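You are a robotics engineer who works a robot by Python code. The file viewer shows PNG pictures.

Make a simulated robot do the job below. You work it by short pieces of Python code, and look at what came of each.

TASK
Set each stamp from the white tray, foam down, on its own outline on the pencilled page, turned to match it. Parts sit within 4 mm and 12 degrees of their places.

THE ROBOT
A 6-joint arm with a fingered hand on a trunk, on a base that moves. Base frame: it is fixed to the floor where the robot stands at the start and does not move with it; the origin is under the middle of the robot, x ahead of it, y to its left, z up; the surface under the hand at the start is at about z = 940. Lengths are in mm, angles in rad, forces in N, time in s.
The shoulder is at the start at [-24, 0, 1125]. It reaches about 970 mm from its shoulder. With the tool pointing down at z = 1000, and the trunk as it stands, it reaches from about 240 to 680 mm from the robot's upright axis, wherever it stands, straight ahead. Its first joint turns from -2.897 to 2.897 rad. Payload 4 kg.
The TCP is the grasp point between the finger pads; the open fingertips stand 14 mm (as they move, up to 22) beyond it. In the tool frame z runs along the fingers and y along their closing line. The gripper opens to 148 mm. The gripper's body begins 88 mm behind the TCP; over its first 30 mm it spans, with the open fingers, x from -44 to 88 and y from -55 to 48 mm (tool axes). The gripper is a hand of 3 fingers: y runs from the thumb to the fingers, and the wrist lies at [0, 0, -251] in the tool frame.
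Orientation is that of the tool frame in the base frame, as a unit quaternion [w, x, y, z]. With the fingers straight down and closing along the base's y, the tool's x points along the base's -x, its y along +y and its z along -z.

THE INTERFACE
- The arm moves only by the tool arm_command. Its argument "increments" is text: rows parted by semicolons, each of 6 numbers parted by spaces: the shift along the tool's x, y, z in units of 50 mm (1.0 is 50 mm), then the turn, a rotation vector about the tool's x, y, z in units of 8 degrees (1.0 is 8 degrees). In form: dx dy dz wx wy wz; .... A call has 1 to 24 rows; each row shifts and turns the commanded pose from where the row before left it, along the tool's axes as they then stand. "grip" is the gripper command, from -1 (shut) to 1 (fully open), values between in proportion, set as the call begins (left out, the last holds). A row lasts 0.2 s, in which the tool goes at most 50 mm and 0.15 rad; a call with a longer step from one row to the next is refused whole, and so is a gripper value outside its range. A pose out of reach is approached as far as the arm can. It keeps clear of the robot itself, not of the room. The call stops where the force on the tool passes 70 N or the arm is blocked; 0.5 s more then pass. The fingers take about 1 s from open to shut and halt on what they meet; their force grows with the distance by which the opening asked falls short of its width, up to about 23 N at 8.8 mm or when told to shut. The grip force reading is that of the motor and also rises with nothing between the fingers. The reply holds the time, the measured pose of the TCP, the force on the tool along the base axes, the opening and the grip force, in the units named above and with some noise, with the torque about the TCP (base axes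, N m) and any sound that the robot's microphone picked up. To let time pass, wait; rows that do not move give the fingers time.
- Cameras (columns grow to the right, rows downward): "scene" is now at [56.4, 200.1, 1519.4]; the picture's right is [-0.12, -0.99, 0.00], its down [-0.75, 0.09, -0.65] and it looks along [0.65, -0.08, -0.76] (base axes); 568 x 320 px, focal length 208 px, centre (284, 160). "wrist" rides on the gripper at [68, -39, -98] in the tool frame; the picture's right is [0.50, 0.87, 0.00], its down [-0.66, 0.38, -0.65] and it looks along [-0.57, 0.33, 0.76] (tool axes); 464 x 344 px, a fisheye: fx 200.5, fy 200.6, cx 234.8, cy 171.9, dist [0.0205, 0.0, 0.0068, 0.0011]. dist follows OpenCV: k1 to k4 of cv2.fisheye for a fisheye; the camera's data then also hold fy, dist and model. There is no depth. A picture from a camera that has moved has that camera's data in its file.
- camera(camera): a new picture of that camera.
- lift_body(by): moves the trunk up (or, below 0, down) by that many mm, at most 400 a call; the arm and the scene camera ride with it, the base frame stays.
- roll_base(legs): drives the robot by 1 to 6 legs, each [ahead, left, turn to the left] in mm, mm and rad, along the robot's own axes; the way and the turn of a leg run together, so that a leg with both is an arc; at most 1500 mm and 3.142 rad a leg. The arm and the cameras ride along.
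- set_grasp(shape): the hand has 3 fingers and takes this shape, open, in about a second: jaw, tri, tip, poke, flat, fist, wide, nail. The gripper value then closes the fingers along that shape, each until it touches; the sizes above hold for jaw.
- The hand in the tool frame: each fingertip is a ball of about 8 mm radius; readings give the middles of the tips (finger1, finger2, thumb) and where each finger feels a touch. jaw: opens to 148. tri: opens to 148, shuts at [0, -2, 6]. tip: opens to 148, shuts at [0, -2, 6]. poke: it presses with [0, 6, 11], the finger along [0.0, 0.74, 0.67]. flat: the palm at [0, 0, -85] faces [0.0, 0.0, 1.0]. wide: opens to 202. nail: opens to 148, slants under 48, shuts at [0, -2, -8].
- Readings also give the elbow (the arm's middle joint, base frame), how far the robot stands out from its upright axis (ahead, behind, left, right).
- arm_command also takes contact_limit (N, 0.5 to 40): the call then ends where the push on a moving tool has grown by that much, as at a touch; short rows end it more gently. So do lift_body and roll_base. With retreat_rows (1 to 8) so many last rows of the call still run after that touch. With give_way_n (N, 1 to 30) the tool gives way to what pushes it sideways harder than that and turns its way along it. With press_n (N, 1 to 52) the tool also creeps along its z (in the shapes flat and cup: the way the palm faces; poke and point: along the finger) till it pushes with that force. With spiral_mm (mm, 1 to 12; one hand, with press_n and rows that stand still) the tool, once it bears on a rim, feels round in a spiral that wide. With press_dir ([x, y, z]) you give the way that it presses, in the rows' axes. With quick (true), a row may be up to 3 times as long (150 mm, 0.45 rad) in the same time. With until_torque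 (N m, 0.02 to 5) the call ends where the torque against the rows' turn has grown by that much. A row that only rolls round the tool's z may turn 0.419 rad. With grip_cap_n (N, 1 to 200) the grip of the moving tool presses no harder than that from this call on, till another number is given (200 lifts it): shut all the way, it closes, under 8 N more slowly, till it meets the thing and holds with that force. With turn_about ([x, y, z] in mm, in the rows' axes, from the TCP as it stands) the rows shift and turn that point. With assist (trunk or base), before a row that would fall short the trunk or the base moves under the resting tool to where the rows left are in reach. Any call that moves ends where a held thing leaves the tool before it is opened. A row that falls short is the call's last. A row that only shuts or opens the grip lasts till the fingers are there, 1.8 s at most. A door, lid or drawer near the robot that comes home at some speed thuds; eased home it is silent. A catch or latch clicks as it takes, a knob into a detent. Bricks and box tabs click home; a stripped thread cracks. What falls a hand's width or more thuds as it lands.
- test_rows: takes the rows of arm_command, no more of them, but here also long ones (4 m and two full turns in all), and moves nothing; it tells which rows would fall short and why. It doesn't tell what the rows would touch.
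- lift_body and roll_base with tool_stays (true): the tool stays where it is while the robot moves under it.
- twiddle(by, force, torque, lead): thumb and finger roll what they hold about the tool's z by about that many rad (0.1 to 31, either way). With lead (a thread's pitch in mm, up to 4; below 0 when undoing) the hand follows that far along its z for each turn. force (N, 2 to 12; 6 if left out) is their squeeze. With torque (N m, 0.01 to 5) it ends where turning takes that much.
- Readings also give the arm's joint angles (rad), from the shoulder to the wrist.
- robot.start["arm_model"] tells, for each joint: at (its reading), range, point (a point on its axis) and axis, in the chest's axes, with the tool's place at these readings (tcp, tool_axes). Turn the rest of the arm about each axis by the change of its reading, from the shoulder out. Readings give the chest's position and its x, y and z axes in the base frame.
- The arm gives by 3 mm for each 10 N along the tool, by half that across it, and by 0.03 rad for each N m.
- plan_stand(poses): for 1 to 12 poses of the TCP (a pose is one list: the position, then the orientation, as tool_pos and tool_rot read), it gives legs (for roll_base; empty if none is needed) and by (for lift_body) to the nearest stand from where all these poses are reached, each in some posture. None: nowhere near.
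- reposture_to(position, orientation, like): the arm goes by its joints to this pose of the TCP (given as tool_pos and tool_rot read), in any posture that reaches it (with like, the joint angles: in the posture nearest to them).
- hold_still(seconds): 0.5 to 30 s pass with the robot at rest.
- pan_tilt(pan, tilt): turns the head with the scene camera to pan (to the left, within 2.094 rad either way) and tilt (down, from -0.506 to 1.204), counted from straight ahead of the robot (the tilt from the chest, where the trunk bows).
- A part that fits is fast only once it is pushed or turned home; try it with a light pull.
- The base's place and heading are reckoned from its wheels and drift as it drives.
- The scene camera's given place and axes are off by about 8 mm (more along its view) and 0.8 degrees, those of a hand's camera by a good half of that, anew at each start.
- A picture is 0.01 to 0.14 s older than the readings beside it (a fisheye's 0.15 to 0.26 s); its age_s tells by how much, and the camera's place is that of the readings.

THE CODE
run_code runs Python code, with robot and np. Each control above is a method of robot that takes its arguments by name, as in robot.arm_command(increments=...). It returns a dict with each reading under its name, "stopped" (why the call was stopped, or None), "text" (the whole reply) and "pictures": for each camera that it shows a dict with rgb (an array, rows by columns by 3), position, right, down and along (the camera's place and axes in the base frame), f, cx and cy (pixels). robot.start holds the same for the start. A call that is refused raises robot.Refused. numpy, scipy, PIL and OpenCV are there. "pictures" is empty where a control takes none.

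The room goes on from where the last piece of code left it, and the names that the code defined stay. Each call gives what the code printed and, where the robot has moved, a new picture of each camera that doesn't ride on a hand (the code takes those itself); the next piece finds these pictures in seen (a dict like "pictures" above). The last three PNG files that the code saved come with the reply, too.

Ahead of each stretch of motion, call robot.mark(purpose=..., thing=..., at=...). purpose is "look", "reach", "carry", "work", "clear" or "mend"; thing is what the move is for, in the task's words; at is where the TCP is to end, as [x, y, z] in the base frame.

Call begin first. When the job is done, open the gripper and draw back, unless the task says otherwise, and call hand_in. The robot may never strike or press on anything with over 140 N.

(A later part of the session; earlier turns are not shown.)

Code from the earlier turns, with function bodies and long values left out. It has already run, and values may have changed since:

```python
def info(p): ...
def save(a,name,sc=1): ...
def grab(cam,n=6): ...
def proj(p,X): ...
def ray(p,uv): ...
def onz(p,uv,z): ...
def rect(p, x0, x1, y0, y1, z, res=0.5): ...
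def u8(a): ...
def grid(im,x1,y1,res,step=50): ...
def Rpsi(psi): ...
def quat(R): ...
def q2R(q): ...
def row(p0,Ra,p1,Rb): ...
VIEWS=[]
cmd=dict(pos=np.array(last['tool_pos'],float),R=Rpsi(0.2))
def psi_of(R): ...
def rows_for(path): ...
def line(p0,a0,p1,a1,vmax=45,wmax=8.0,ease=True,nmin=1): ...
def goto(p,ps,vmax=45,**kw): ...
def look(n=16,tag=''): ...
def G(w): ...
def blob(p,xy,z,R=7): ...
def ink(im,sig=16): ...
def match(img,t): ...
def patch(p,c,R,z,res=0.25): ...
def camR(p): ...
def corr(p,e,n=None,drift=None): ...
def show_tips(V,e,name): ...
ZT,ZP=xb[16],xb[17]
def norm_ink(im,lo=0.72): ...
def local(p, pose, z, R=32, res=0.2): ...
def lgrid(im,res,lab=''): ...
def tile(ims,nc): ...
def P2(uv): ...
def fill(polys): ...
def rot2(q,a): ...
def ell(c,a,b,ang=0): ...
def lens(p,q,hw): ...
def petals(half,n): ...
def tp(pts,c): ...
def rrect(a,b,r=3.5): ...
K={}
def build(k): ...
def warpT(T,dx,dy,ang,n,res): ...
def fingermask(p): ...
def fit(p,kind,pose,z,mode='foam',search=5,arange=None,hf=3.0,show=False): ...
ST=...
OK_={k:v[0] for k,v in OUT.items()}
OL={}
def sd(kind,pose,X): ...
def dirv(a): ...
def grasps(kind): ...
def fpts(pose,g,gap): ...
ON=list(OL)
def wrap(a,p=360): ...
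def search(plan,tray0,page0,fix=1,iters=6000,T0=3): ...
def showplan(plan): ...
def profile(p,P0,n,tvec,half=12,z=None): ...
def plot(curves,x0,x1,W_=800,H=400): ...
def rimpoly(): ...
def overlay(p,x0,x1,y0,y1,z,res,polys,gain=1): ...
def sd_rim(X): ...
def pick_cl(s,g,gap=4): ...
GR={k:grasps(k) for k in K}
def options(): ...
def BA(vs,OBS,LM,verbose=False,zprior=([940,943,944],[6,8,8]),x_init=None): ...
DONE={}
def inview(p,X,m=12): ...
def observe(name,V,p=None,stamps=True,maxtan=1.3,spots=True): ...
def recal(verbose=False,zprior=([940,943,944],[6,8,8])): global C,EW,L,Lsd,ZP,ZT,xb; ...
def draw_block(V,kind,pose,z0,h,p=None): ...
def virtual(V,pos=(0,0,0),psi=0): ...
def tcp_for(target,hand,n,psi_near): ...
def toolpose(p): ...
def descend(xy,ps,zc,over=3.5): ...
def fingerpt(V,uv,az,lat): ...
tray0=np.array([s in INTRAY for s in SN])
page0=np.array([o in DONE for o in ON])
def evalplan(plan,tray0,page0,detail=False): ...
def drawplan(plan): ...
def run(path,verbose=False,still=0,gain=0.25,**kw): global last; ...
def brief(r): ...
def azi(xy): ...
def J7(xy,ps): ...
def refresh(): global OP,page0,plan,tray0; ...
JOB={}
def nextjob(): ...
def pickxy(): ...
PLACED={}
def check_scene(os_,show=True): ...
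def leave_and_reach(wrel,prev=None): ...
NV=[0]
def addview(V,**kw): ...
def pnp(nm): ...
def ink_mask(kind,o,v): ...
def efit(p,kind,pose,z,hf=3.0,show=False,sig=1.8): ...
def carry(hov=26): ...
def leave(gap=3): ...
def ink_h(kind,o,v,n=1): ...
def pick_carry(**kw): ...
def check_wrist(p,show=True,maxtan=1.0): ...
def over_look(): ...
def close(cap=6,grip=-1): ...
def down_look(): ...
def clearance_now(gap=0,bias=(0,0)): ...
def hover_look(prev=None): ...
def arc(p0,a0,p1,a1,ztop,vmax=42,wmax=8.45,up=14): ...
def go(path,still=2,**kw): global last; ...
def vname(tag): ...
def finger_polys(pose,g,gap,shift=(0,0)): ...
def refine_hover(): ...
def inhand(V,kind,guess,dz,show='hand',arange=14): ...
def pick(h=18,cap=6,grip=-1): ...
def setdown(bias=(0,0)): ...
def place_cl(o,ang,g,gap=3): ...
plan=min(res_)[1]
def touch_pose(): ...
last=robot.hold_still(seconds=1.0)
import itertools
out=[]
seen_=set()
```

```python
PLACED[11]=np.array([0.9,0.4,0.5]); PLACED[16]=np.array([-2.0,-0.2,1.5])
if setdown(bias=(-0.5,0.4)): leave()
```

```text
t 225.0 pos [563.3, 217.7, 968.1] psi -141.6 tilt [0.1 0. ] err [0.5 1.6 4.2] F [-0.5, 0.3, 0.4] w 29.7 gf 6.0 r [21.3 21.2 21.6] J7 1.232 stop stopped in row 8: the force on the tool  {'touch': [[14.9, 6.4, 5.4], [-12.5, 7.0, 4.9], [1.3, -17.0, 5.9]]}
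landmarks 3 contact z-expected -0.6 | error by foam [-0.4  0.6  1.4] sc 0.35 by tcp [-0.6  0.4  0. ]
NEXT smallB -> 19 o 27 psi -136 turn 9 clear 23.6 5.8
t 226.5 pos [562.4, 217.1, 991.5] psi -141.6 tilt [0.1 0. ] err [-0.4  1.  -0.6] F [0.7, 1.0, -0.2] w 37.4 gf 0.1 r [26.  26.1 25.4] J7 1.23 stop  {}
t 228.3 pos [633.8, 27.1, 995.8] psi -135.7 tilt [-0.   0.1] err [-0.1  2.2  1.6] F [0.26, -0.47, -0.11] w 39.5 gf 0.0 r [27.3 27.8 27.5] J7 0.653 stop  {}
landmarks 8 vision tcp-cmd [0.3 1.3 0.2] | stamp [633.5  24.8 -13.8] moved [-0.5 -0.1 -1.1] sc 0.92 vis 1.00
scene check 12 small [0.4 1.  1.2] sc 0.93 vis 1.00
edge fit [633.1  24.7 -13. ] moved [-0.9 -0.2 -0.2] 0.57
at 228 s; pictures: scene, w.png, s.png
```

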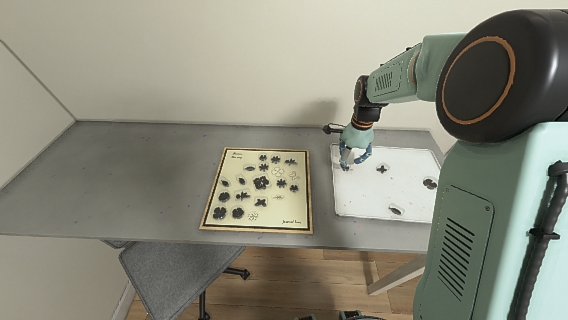

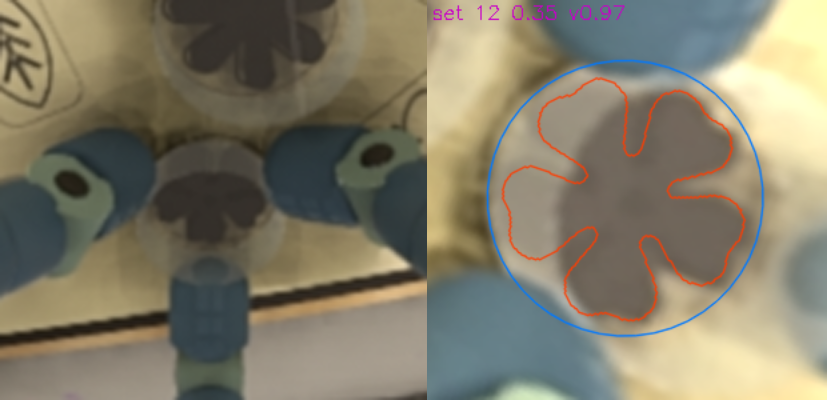

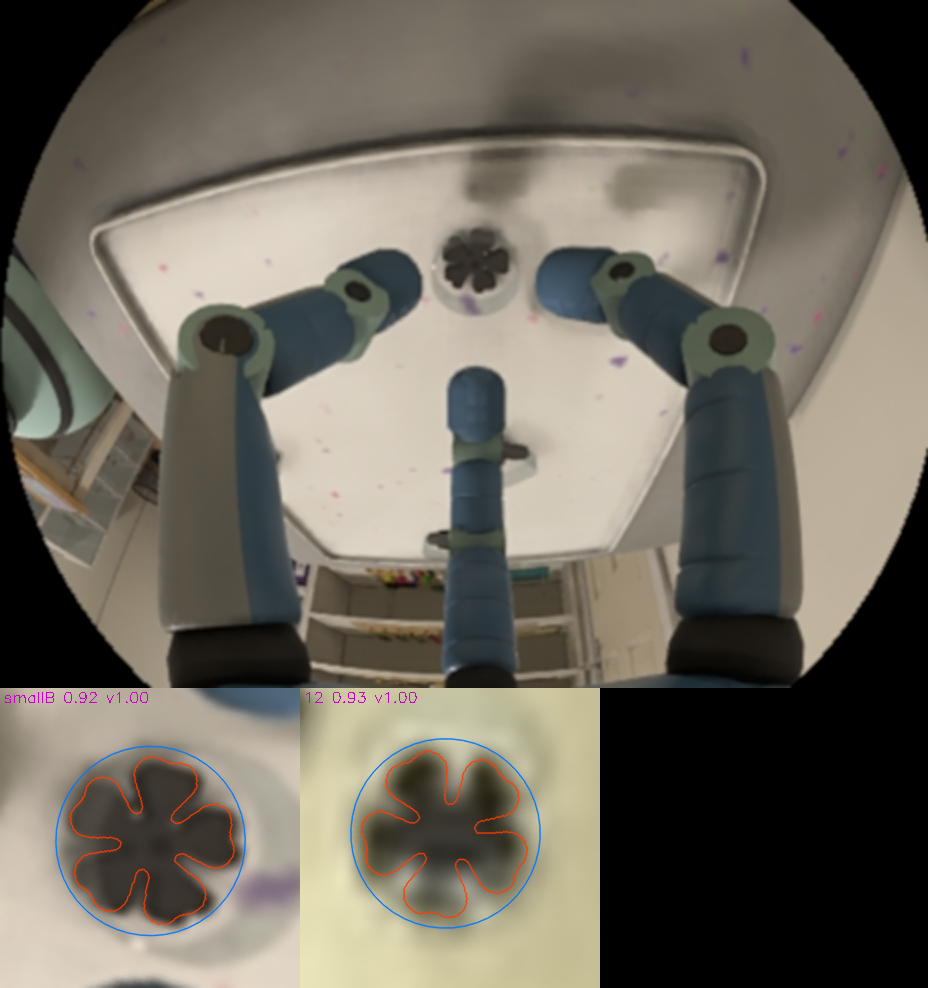

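```python
pick_carry(); clearance_now(0); clearance_now(3)
```

```text
t 230.2 pos [632.0, 23.8, 961.4] psi -135.8 tilt [-0.1  0.1] err [-1.1 -0.8 -0.6] F [-0.1, -0.5, -1.2] w 39.5 gf 0.1 r [27.3 27.8 27.5] J7 0.648 stop  {}
t 231.1 pos [632.0, 23.9, 961.7] psi -135.8 tilt [-0.1  0.1] err [-1.1 -0.7 -0.3] F [-0.01, -0.12, -0.02] w 27.8 gf 6.0 r [21.6 22.1 20.1] J7 0.648 stop  {'touch': [[13.0, 9.0, 5.8], [-13.3, 9.4, 5.7], [-0.1, -15.3, 6.3]]}
landmarks 4 dz 17.8 in hand [  0.3   1.1 122.8] expected [ -0.9  -0.5 122.8] sc 0.45 vis 0.94
t 234.2 pos [481.5, 351.0, 992.3] psi -126.5 tilt [0.1 0.2] err [ 0.3  1.9 -1.8] F [-0.12, -0.17, -0.37] w 27.9 gf 5.6 r [21.6 22.1 21.4] J7 1.368 stop  {'touch': [[13.7, 8.6, 6.1], [-13.6, 8.9, 6.6], [0.1, -14.6, 6.1]]}
landmarks 1 vision tcp-cmd [ 0.8  0.4 -0.8] psi -0.2 | hand [  0.4   1.1 123.3] change [0.5 0.2 0.4] sc 0.58 | outline [0.1 0.6 0.2] sc 0.46
  wrist check 18 rose [0.5 0.4 0.6] sc 0.41 tan 0.24
  wrist check 14 sprig [3.1 1.7 0.2] sc 0.53 tan 0.60
  wrist check 9 leaf [ 1.6 -1.3 -3.1] sc 0.36 tan 0.99
finger clearance, gap 0 ['5.5 to 18', '19.1 to 16', '15.7 to 18']
finger clearance, gap 3 ['5.3 to 18', '18.9 to 16', '16.8 to 18']
at 234 s; pictures: scene, x.png, s.png
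```

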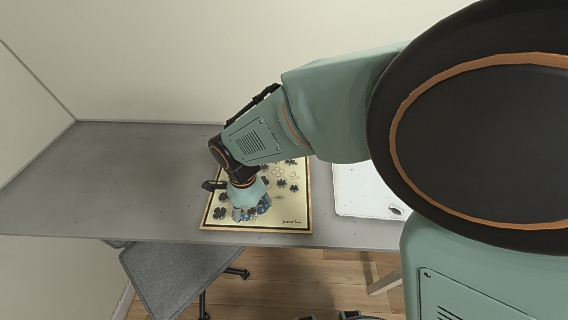

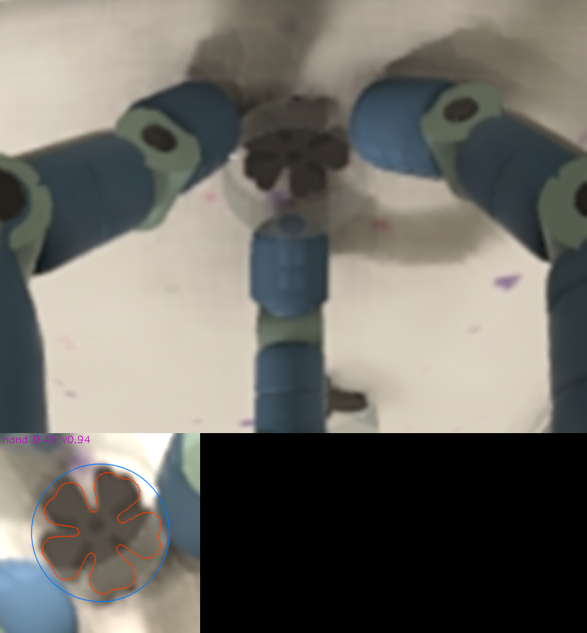

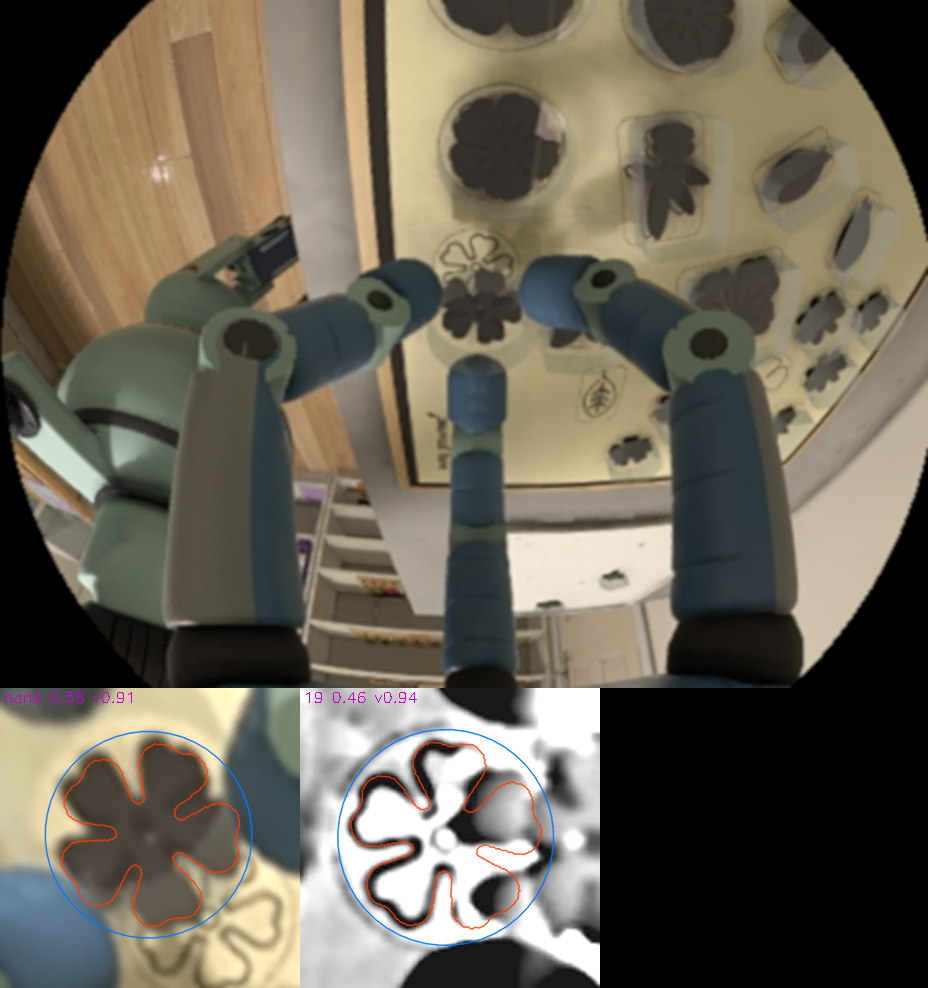

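```python
if setdown(): leave()
```

```text
t 236.3 pos [481.9, 349.3, 968.9] psi -126.5 tilt [-0.   0.3] err [ 0.8 -0.2  4.9] F [-0.8, -0.6, 0.6] w 28.0 gf 6.7 r [21.6 22.1 21.4] J7 1.368 stop stopped in row 8: the force on the tool  {'touch': [[13.4, 8.8, 6.4], [-12.4, 9.2, 6.5], [0.8, -14.8, 5.3]]}
landmarks 1 contact z-expected 0.3 | error by foam [ 0.2 -1.9 -0.6] sc 0.40 by tcp [ 0.3 -1.5  0.1]
NEXT flyA -> 7 end 270 psi -92 turn -92 clear 83.3 0.3
t 237.7 pos [481.5, 347.5, 993.3] psi -126.5 tilt [-0.   0.3] err [ 0.4 -2.   0.4] F [-0.6, -0.4, -0.4] w 38.0 gf 0.0 r [27.  24.7 25.6] J7 1.361 stop  {}
t 240.9 pos [614.6, -104.3, 994.6] psi -92.4 tilt [-0.  -0.2] err [-0.  -2.2  0.4] F [-0.12, -0.04, 0.18] w 46.1 gf 0.1 r [30.6 29.9 29.3] J7 -0.38 stop  {}
landmarks 4 vision tcp-cmd [ 0.9 -0.4  0.2] | stamp [ 614.3 -101.    29.6] moved [0.3 0.  1.9] sc 0.83 vis 1.00
scene check 19 small [ 0.5 -0.6  0.4] sc 0.94 vis 1.00
edge fit [ 613.9 -101.2   29.3] moved [-0.1 -0.2  1.6] 0.66
at 241 s; pictures: scene, w.png, s.png
```

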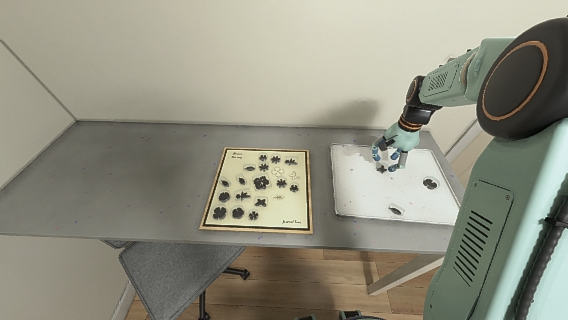

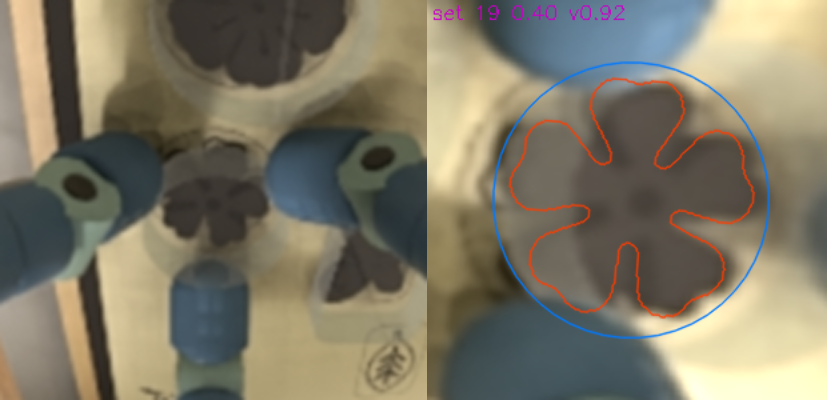

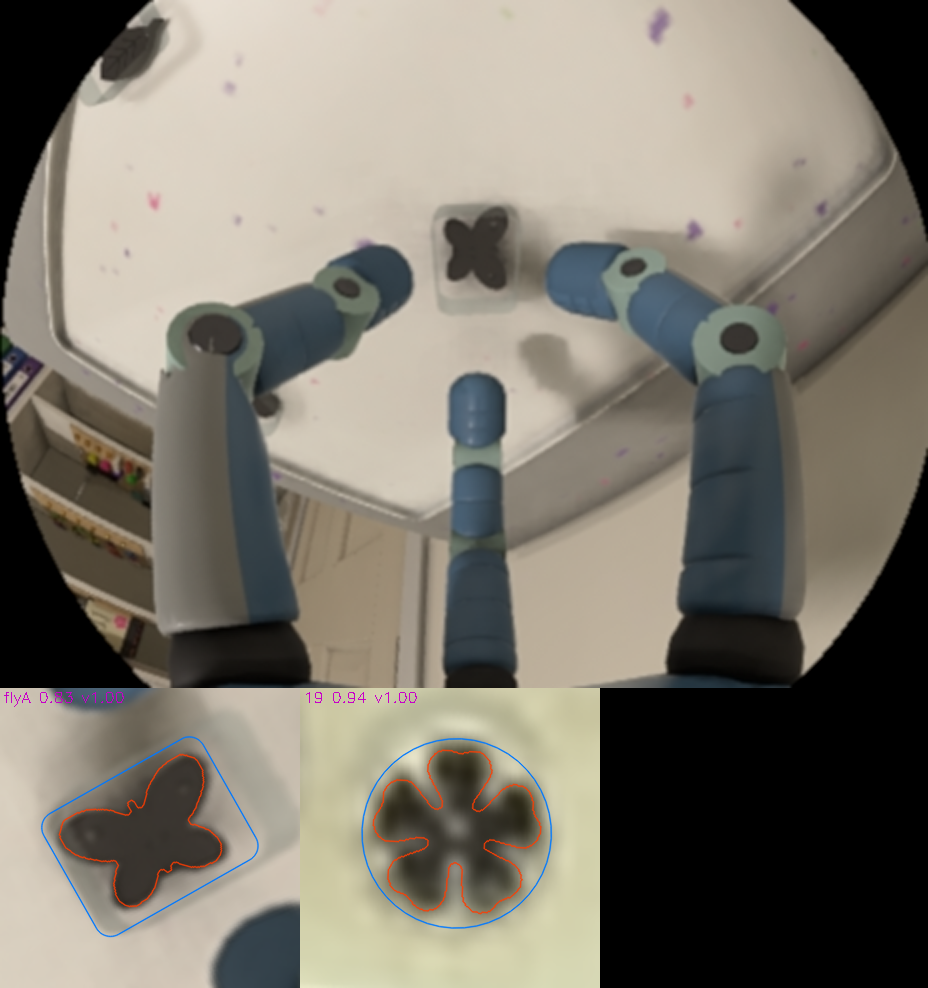

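```python
def pick(h=18,cap=6,grip=-1):
    s=JOB['s']; f=JOB['f']; ST[s]=f['pose'].copy(); xy=pickxy()+0.05*(cmd['pos'][:2]-JOB['act'][:2])+JOB.get('shift',0); ps=ST[s][2]-JOB['rel'] if K[JOB['kind']]['n']==1 else JOB['psi']
    zt=ZT+h+0.3*(cmd['pos'][2]-0.5*(JOB['act'][2]+last['tool_pos'][2])); p0=cmd['pos'].copy(); a0=cmd['psi']
    path=[([*(p0[:2]+(xy-p0[:2])*u),p0[2]+(zt-p0[2])*w],a0+(ps-a0)*u) for u,w in [(.5,.15),(1,.35),(1,.55),(1,.75),(1,.9),(1,1)]]
    r=run(path,contact_limit=JOB.get('cl',4),gain=0,**({'grip':G(JOB['open'])} if 'open' in JOB else {}))
    if r['stopped']: print('TOUCHED EARLY'); V=look(); save(u8(V['rgb']),'s.png',3); return False
    return close(cap,grip)
JOB['shift']=-2*dirv(29.3+270); JOB['open']=50
pick_carry(h=18.5); print('by touch',touch_pose().round(1)); clearance_now(0); clearance_now(1.2)
```

```text
t 242.6 pos [613.6, -100.8, 962.4] psi -90.6 tilt [ 0.1 -0.2] err [ 0.1 -0.3 -0.2] F [-0.2, -0.2, -0.9] w 51.3 gf 0.1 r [32.9 33.4 32. ] J7 -0.408 stop  {}
t 244.2 pos [613.4, -100.8, 962.7] psi -90.6 tilt [ 0.1 -0.2] err [-0.1 -0.3  0.1] F [0.11, 0.01, 0.05] w 33.0 gf 6.5 r [23.6 24.2 23.8] J7 -0.408 stop  {'touch': [[17.0, 7.1, 6.5], [-16.3, 9.0, 4.7], [3.4, -18.9, 6.4]]}
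landmarks 4 dz 18.9 in hand [  0.4  -0.6 119.7] expected [  0.  -0. 120.] sc 0.58 vis 1.00
t 247.8 pos [613.4, 210.5, 994.4] psi 175.9 tilt [ 0.1 -0. ] err [ 0.3  0.6 -0.8] F [-0.05, 0.08, -0.26] w 33.8 gf 6.6 r [23.4 24.2 23.8] J7 1.922 stop  {'touch': [[18.4, 5.9, 6.1], [-16.3, 8.7, 5.0], [2.5, -19.6, 6.0]]}
landmarks 2 vision tcp-cmd [-0.5  1.1 -0.1] psi 0.2 | hand [ -0.8  -1.4 120.4] change [-0.8 -0.5  0.7] sc 0.62 | outline [ 0.  -0.6  2.6] sc 0.29
  wrist check 3 sprig [ 0.4 -0.6  0.1] sc 0.44 tan 0.25
  wrist check 10 big [-0.8  0.4  0.4] sc 0.59 tan 0.84
by touch [-0.8 -1.3]
finger clearance, gap 0 ['11.6 to 3', '4.4 to 12', '4.7 to 11']
finger clearance, gap 1.2 ['8.2 to 3', '3.2 to 12', '3.1 to 11']
at 248 s; pictures: scene, x.png, s.png
```

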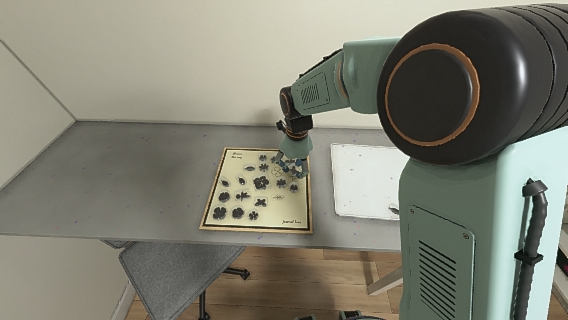

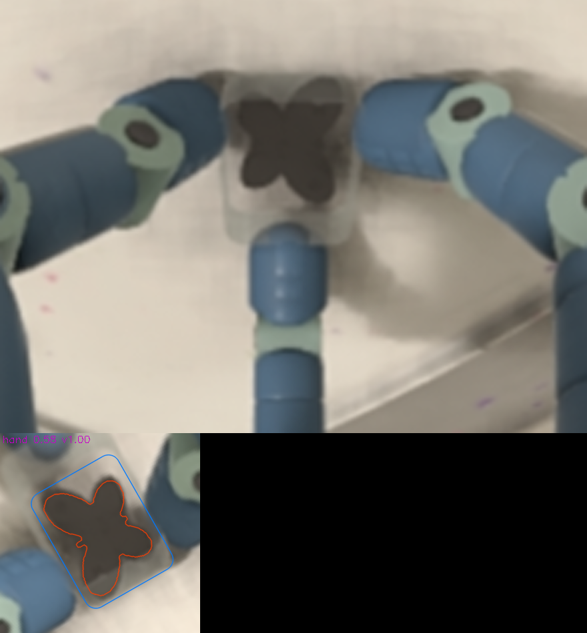

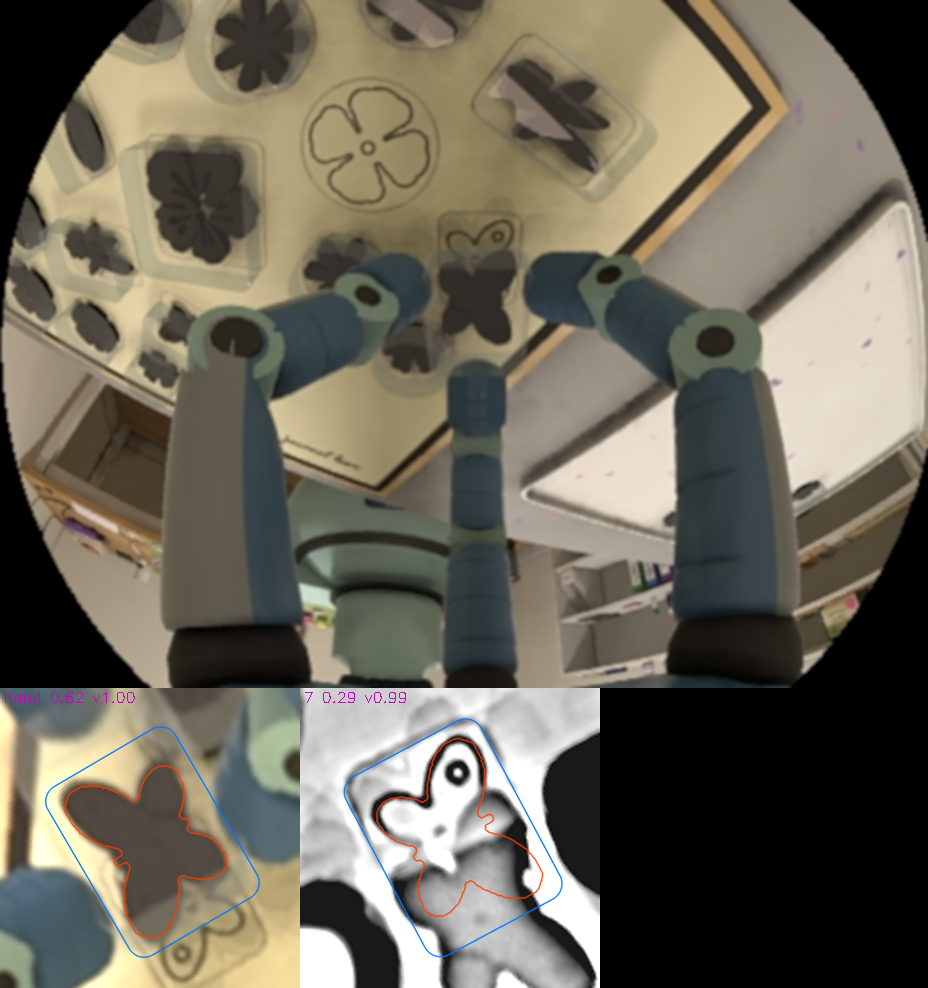

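```python
ok=setdown(bias=(-0.2,-0.6)); PLACED[7]=JOB['err']; refresh(); showplan(plan)
if ok: leave(gap=1.8); check_scene([11,12]);
```

```text
t 250.0 pos [611.5, 208.0, 968.5] psi 175.5 tilt [ 0. -0.] err [-0.6 -0.6  3.7] F [0.3, -0.8, -0.2] w 33.9 gf 5.8 r [23.4 24.2 23.8] J7 1.925 stop stopped in row 9: the force on the tool  {'touch': [[18.0, 7.3, 6.0], [-16.3, 8.8, 4.6], [2.9, -18.8, 5.4]]}
landmarks 1 contact z-expected 0.9 | error by foam [-0.8 -2.4  0.3] sc 0.52 by tcp [ 0.2 -1.8  0.4]
cloverB 6 o 30 turn 26 pick 12.6 place -1.5
leafB 15 end 180 turn 39 pick 7.2 place 1.6
NEXT cloverB -> 6 o 30 psi -143 turn 26 clear 12.6 -1.5
t 251.5 pos [611.4, 208.5, 992.0] psi 175.5 tilt [ 0.1 -0. ] err [-0.7 -0.1 -0.5] F [0.3, 0.2, -0.3] w 40.8 gf 0.1 r [28.  28.  28.7] J7 1.927 stop  {}
t 254.6 pos [537.1, -235.7, 994.7] psi -142.6 tilt [-0.2 -0.1] err [-2.1 -1.7  0.5] F [0.14, -0.47, 0.15] w 53.7 gf 0.1 r [35.  33.8 34.7] J7 0.171 stop  {}
landmarks 2 vision tcp-cmd [ 0.2 -1.   0.6] | stamp [ 539.2 -234.   -22. ] moved [-0.  -0.   0.6] sc 0.90 vis 1.00
scene check 7 fly [ 0.5 -1.1  0.1] sc 0.95 vis 1.00
edge fit [ 538.8 -234.1  -21.7] moved [-0.4 -0.1  0.9] 0.55
scene check 11 daisy [ 1.5  0.6 -0.1] sc 0.93 vis 1.00
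scene check 12 small [0.3 1.3 0.4] sc 0.93 vis 1.00
at 255 s; pictures: scene, w.png, s.png
```

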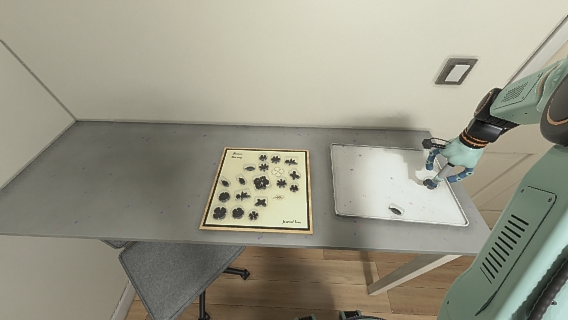

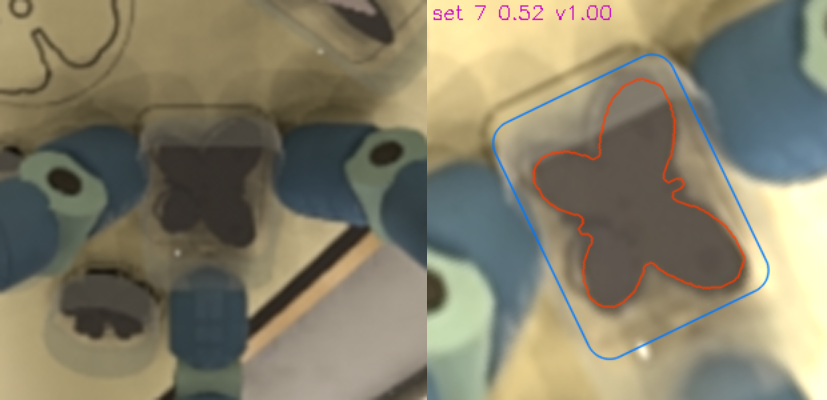

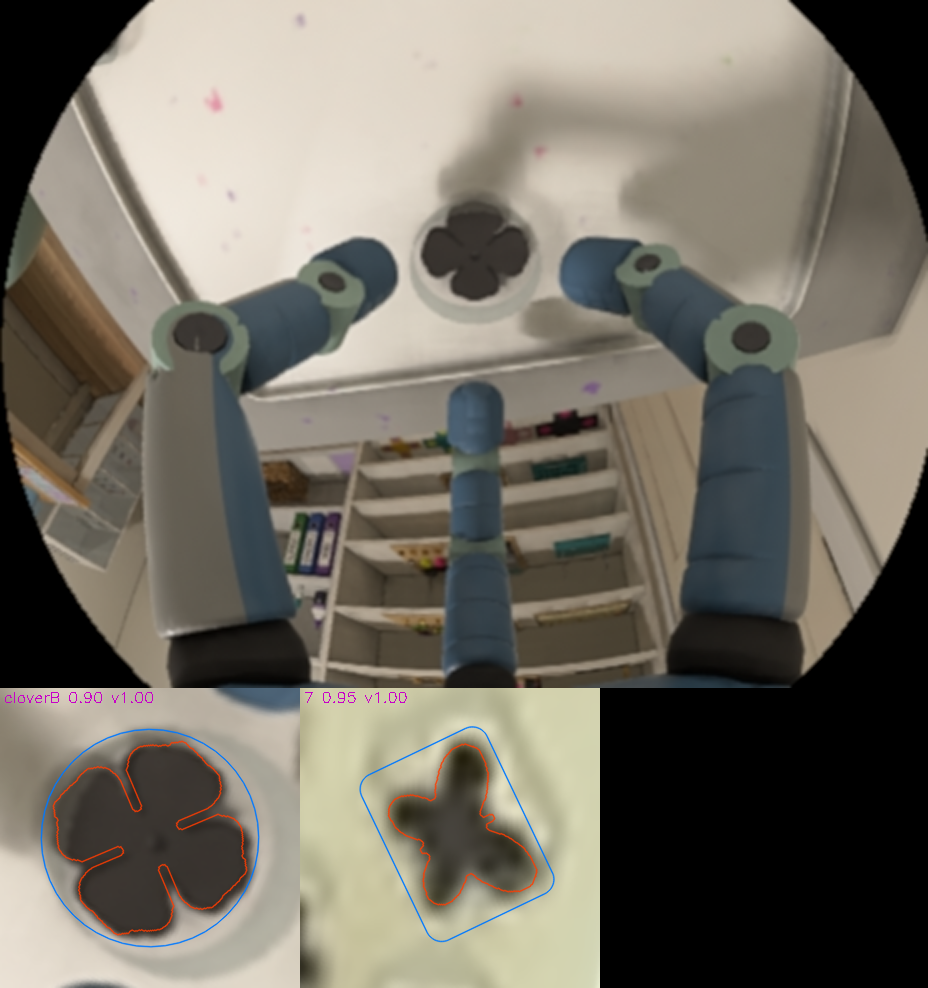

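```python
for o,e in {2:(0.9,-1.3,0),5:(0,-0.5,0),11:(0.9,0.4,0),10:(-0.2,0.1,0),3:(0.6,-0.8,0.5),7:(0,-1.5,0)}.items(): PLACED[o]=np.array(e,float)
def cl6(az,b,r):
    e=dirv(az+np.array([0,120,240])); c=OL[6][:2]+b
    return [min((sd(OK_[t],OL[t]+PLACED[t],np.array([c+u*r,c+u*(r+4.5)]))-[9,10]).min() for t in DONE) for u in e]
best=sorted([(min(cl6(az,np.array([bx,by]),32)),az,bx,by) for az in np.arange(26,42,1.) for bx in np.arange(-1.2,1.3,.4) for by in np.arange(-1.2,1.3,.4) if np.hypot(bx,by)<1.3])[::-1]
for b in best[:4]: print(np.round(b,2),np.round(cl6(b[1],np.array(b[2:]),32),1),np.round(cl6(b[1],np.array(b[2:]),29.2),1))
print('planned az',wrap(JOB['psi']+JOB['d']+30-30,120)+30, OL[6],JOB['f']['pose'])
```

```text
[-0.15 32.   -0.8  -0.4 ] [-0.2  2.2 -0.1] [0.8 2.7 1. ]
[-0.22 33.   -0.4  -0.8 ] [-0.2  1.5  0.7] [0.7 2.1 1.8]
[-0.31 31.   -0.8   0.4 ] [-0.3  2.5 -0.3] [0.6 3.9 0.9]
[-0.32 33.   -0.8  -0.8 ] [-0.3  1.2  0.3] [0.7 1.8 1.4]
planned az 33.3617181458217 [637.3014 263.5731   3.3617] [ 538.8145 -234.0936  -21.7178]
at 255 s; pictures: none, as the robot has not moved
```

```python
pick_carry(h=18.8); clearance_now(0,(-0.7,-0.5)); clearance_now(1,(-0.7,-0.5))
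```

```text
t 256.3 pos [539.7, -234.3, 963.3] psi -142.7 tilt [-0.2 -0.2] err [ 0.9 -0.3  0.4] F [0.2, 0.1, 0.2] w 53.7 gf 0.0 r [35.  33.8 34.7] J7 0.173 stop  {}
t 257.7 pos [539.6, -234.3, 963.4] psi -142.7 tilt [-0.2 -0.2] err [ 0.8 -0.3  0.5] F [0.06, -0.07, 0.3] w 43.4 gf 6.2 r [28.6 30.3 29.2] J7 0.173 stop  {'touch': [[20.0, 12.8, 6.0], [-18.9, 12.2, 5.9], [0.3, -23.0, 5.9]]}
landmarks 1 dz 19.3 in hand [  1.    0.4 121. ] expected [ -0.   -0.5 120.9] sc 0.49 vis 0.96
t 261.5 pos [638.8, 263.6, 995.3] psi -117.5 tilt [-0.2  0.1] err [ 1.3 -0.5 -0.3] F [0.19, 0.14, -0.41] w 43.4 gf 5.8 r [28.6 30.3 29.2] J7 0.846 stop  {'touch': [[19.7, 12.2, 5.3], [-20.2, 13.5, 4.9], [-0.4, -23.3, 5.9]]}
landmarks 1 vision tcp-cmd [-0.2  0.5 -0.3] psi 0.2 | hand [  0.6   0.4 121. ] change [0.1 0.3 0. ] sc 0.51 | outline [-0.1  0.6  0.3] sc 0.30
  wrist check 16 fly [-3.1 -0.2  1.3] sc 0.53 tan 0.81
  wrist check 1 small [-0.9 -0.8 -0.6] sc 0.41 tan 0.58
  wrist check 5 daisy [-0.3 -0.4 -0.1] sc 0.55 tan 0.30
  wrist check 3 sprig [ 0.1 -0.6  0.5] sc 0.53 tan 0.99
  wrist check 10 big [-0.4 -0.4  0.1] sc 0.64 tan 0.31
  wrist check 7 fly [ 0.1 -1.4 -0.2] sc 0.52 tan 0.97
finger clearance, gap 0 ['0.3 to 5', '1.0 to 7', '3.0 to 11']
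finger clearance, gap 1 ['-0.9 to 5', '0.4 to 7', '2.5 to 11']
at 261 s; pictures: scene, x.png, s.png
```

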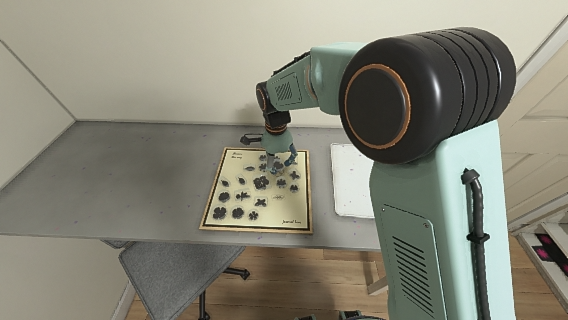

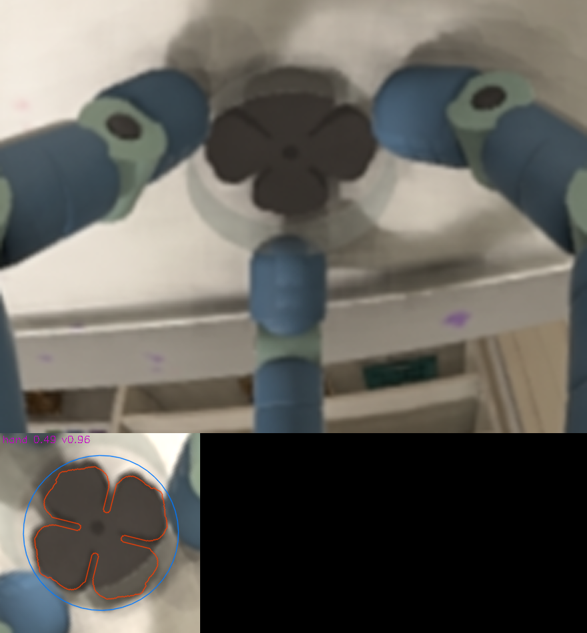

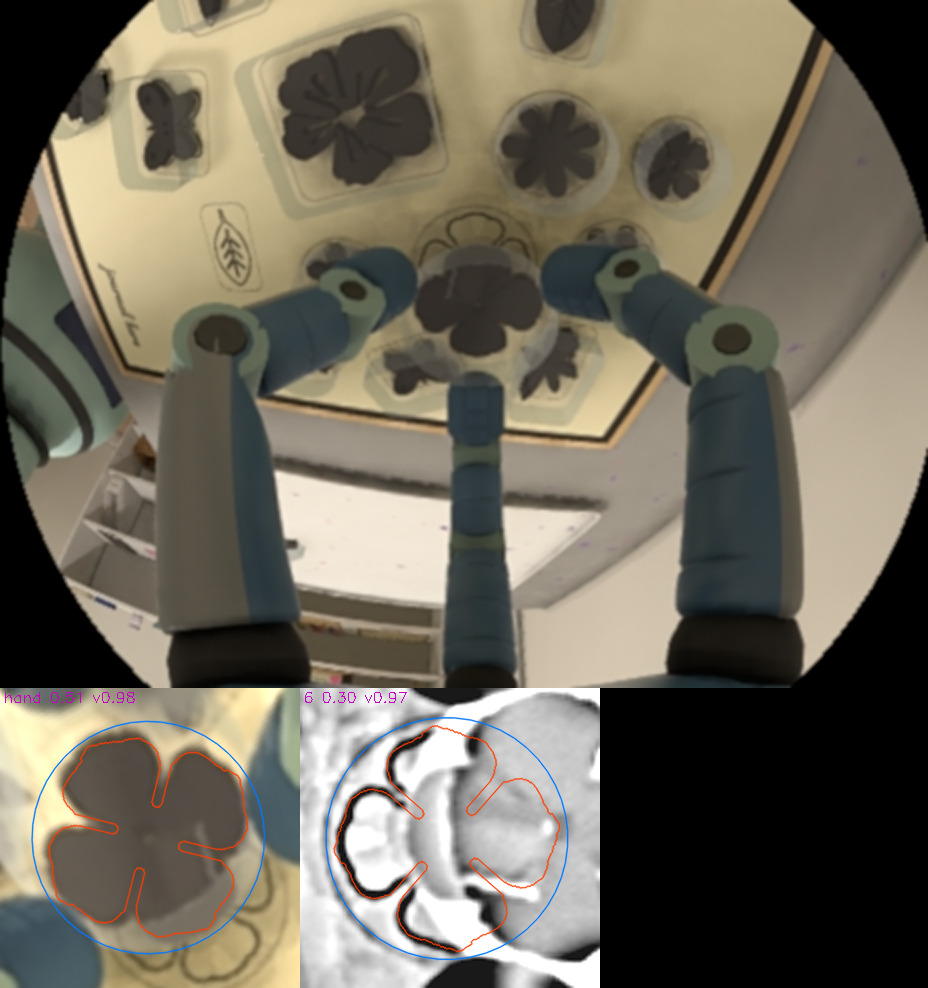

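```python
JOB['hand2']=np.array([0.5,0.3,121.0])
ok=setdown(bias=(-0.6,-1.0)); p=pnp('v%d'%NV[0]); check_wrist(p); save(u8(VIEWS[-1]['rgb']*1.3),'s.png',3); print(ok)
```

```text
t 263.6 pos [637.0, 262.6, 970.3] psi -117.5 tilt [-0.1  0.2] err [ 0.3 -0.4  5. ] F [0.1, 0.4, 0.4] w 43.2 gf 6.2 r [28.6 30.3 29.2] J7 0.846 stop stopped in row 8: the force on the tool  {'touch': [[19.7, 12.2, 6.6], [-19.4, 13.2, 5.0], [-0.2, -23.4, 6.2]]}
landmarks 1 contact z-expected 1.0 | error by foam [-0.1 -2.7  0.1] sc 0.38 by tcp [-0.2 -1.3  0.2]
  wrist check 16 fly [-3.1  0.1  1.3] sc 0.49 tan 0.98
  wrist check 1 small [ 0.2 -0.8 -0.6] sc 0.37 tan 0.72
  wrist check 5 daisy [ 0.6 -0.4 -0.2] sc 0.53 tan 0.36
  wrist check 10 big [-0.  -0.2  0. ] sc 0.61 tan 0.37
  wrist check 6 clover [-0.1 -2.7  0. ] sc 0.38 tan 0.68
False
at 264 s; pictures: scene, w.png, s.png
```

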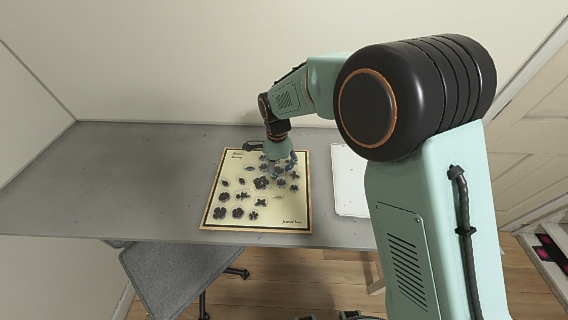

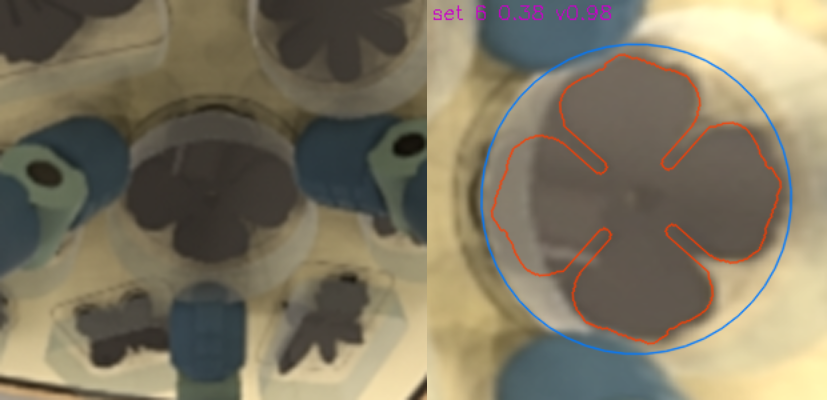

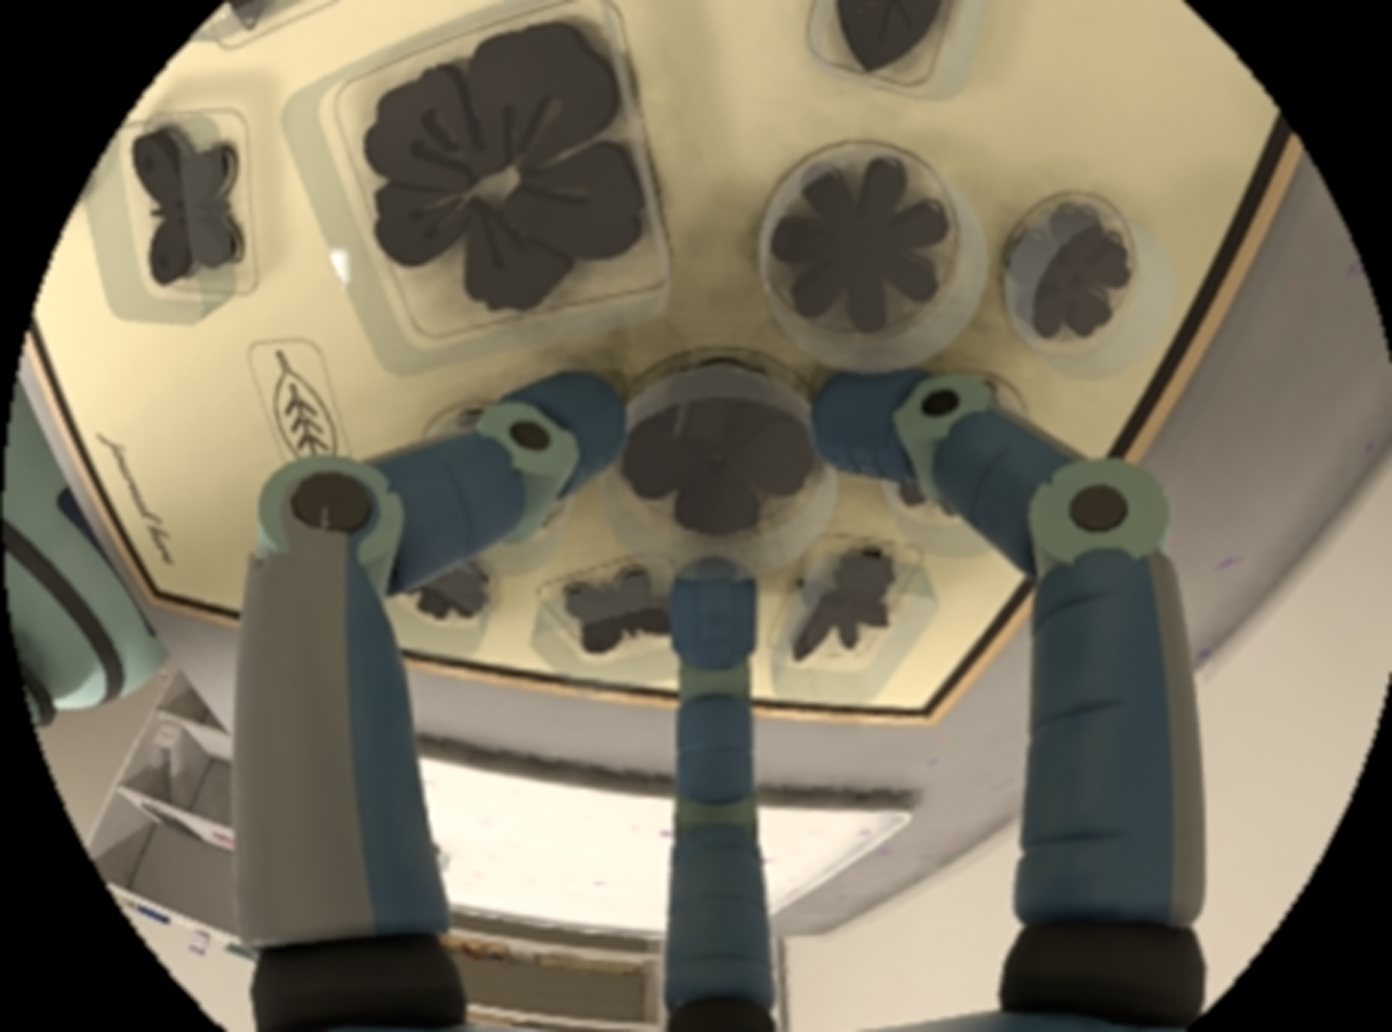

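```python
leave(gap=1.2); check_scene([2,5,7,11,3,10]);
```

```text
NEXT leafB -> 15 end 180 psi -160 turn 39 clear 7.2 1.6
t 264.9 pos [636.1, 265.0, 994.2] psi -117.5 tilt [-0.1  0.2] err [-0.6  2.  -0.1] F [0.1, -0.8, -0.1] w 48.9 gf 0.0 r [32.8 32.4 31.2] J7 0.846 stop  {}
t 267.6 pos [453.9, -80.3, 994.7] psi -159.9 tilt [0. 0.] err [-0.5 -0.   0.5] F [0.02, -0.3, -0.53] w 36.9 gf 0.2 r [26.3 25.7 26.2] J7 0.646 stop  {}
landmarks 5 vision tcp-cmd [0.7 1.1 0.8] | stamp [458.4 -75.3  48. ] moved [ 0.   0.1 -2.1] sc 0.93 vis 1.00
scene check 6 clover [-0.4 -1.   0.2] sc 0.94 vis 1.00
edge fit [457.9 -75.4  48.4] moved [-0.5 -0.  -1.7] 0.68
scene check 2 daisy [ 0.6 -1.2 -0.9] sc 0.90 vis 1.00
scene check 5 daisy [-0.3 -0.5 -0.2] sc 0.90 vis 1.00
scene check 7 fly [ 0.5 -1.2  0.5] sc 0.96 vis 1.00
scene check 11 daisy [ 1.7  0.4 -0.1] sc 0.93 vis 1.00
scene check 3 sprig [ 0.8 -1.1  1.2] sc 0.93 vis 1.00
scene check 10 big [-0.  -0.3  0.2] sc 0.93 vis 1.00
at 268 s; pictures: scene, s.png
```

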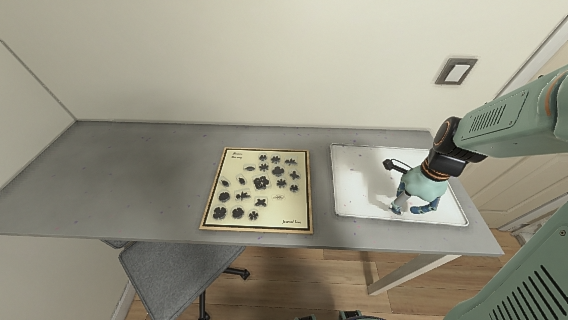

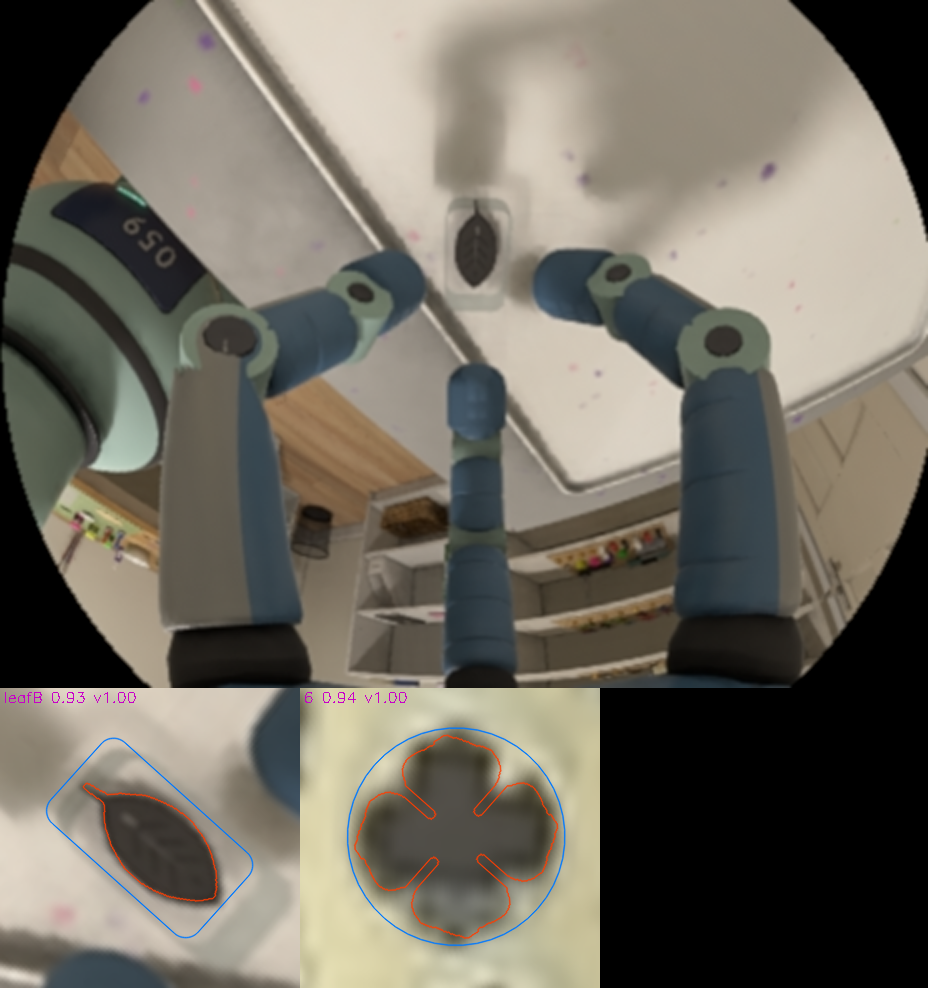

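```python
JOB['shift']=1.5*dirv(48.4); JOB['cl']=3
pick_carry(h=18); print('by touch',touch_pose().round(1)); clearance_now(0); clearance_now(1)
```

```text
t 269.5 pos [454.9, -78.1, 961.7] psi -161.6 tilt [0. 0.] err [ 0.2  1.  -0.3] F [0.3, -0.7, 0.5] w 36.9 gf 0.1 r [26.3 25.7 26.2] J7 0.674 stop  {}
t 270.8 pos [454.9, -78.2, 961.7] psi -161.6 tilt [0. 0.] err [ 0.2  0.9 -0.3] F [0.03, 0.03, 0.41] w 24.8 gf 5.9 r [18.2 19.6 21.2] J7 0.674 stop  {'touch': [[12.8, 4.5, 5.9], [-11.9, 6.5, 5.6], [3.0, -14.8, 5.5]]}
landmarks 3 dz 18.1 in hand [ -5.3  -4.  210.4] expected [ -3.6  -2.8 210. ] sc 0.59 vis 0.99
t 273.7 pos [537.3, 262.0, 994.1] psi -121.6 tilt [-0.1 -0.1] err [-0.3 -1.5 -0.2] F [-0.08, -0.15, 0.06] w 25.4 gf 6.0 r [18.5 18.3 21.2] J7 1.014 stop  {'touch': [[13.9, 3.6, 4.8], [-11.5, 6.2, 4.4], [3.1, -16.2, 3.9]]}
landmarks 1 vision tcp-cmd [-0.2 -0.5  0.2] psi -0.1 | hand [ -5.9  -4.4 211.3] change [-0.3 -0.2  0.8] sc 0.64 | outline [0.5 0.4 1.7] sc 0.40
  wrist check 16 fly [-2.1  0.9  1.4] sc 0.54 tan 0.13
  wrist check 5 daisy [ 2.   0.3 -0.5] sc 0.43 tan 0.96
  wrist check 10 big [ 1.6  0.6 -0. ] sc 0.60 tan 0.46
  wrist check 6 clover [ 0.9 -0.7  0.2] sc 0.35 tan 0.95
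by touch [-5.9 -4.8]
finger clearance, gap 0 ['6.0 to 11', '10.1 to 12', '18.1 to 16']
finger clearance, gap 1 ['3.9 to 11', '7.2 to 12', '17.3 to 16']
at 274 s; pictures: scene, x.png, s.png
```

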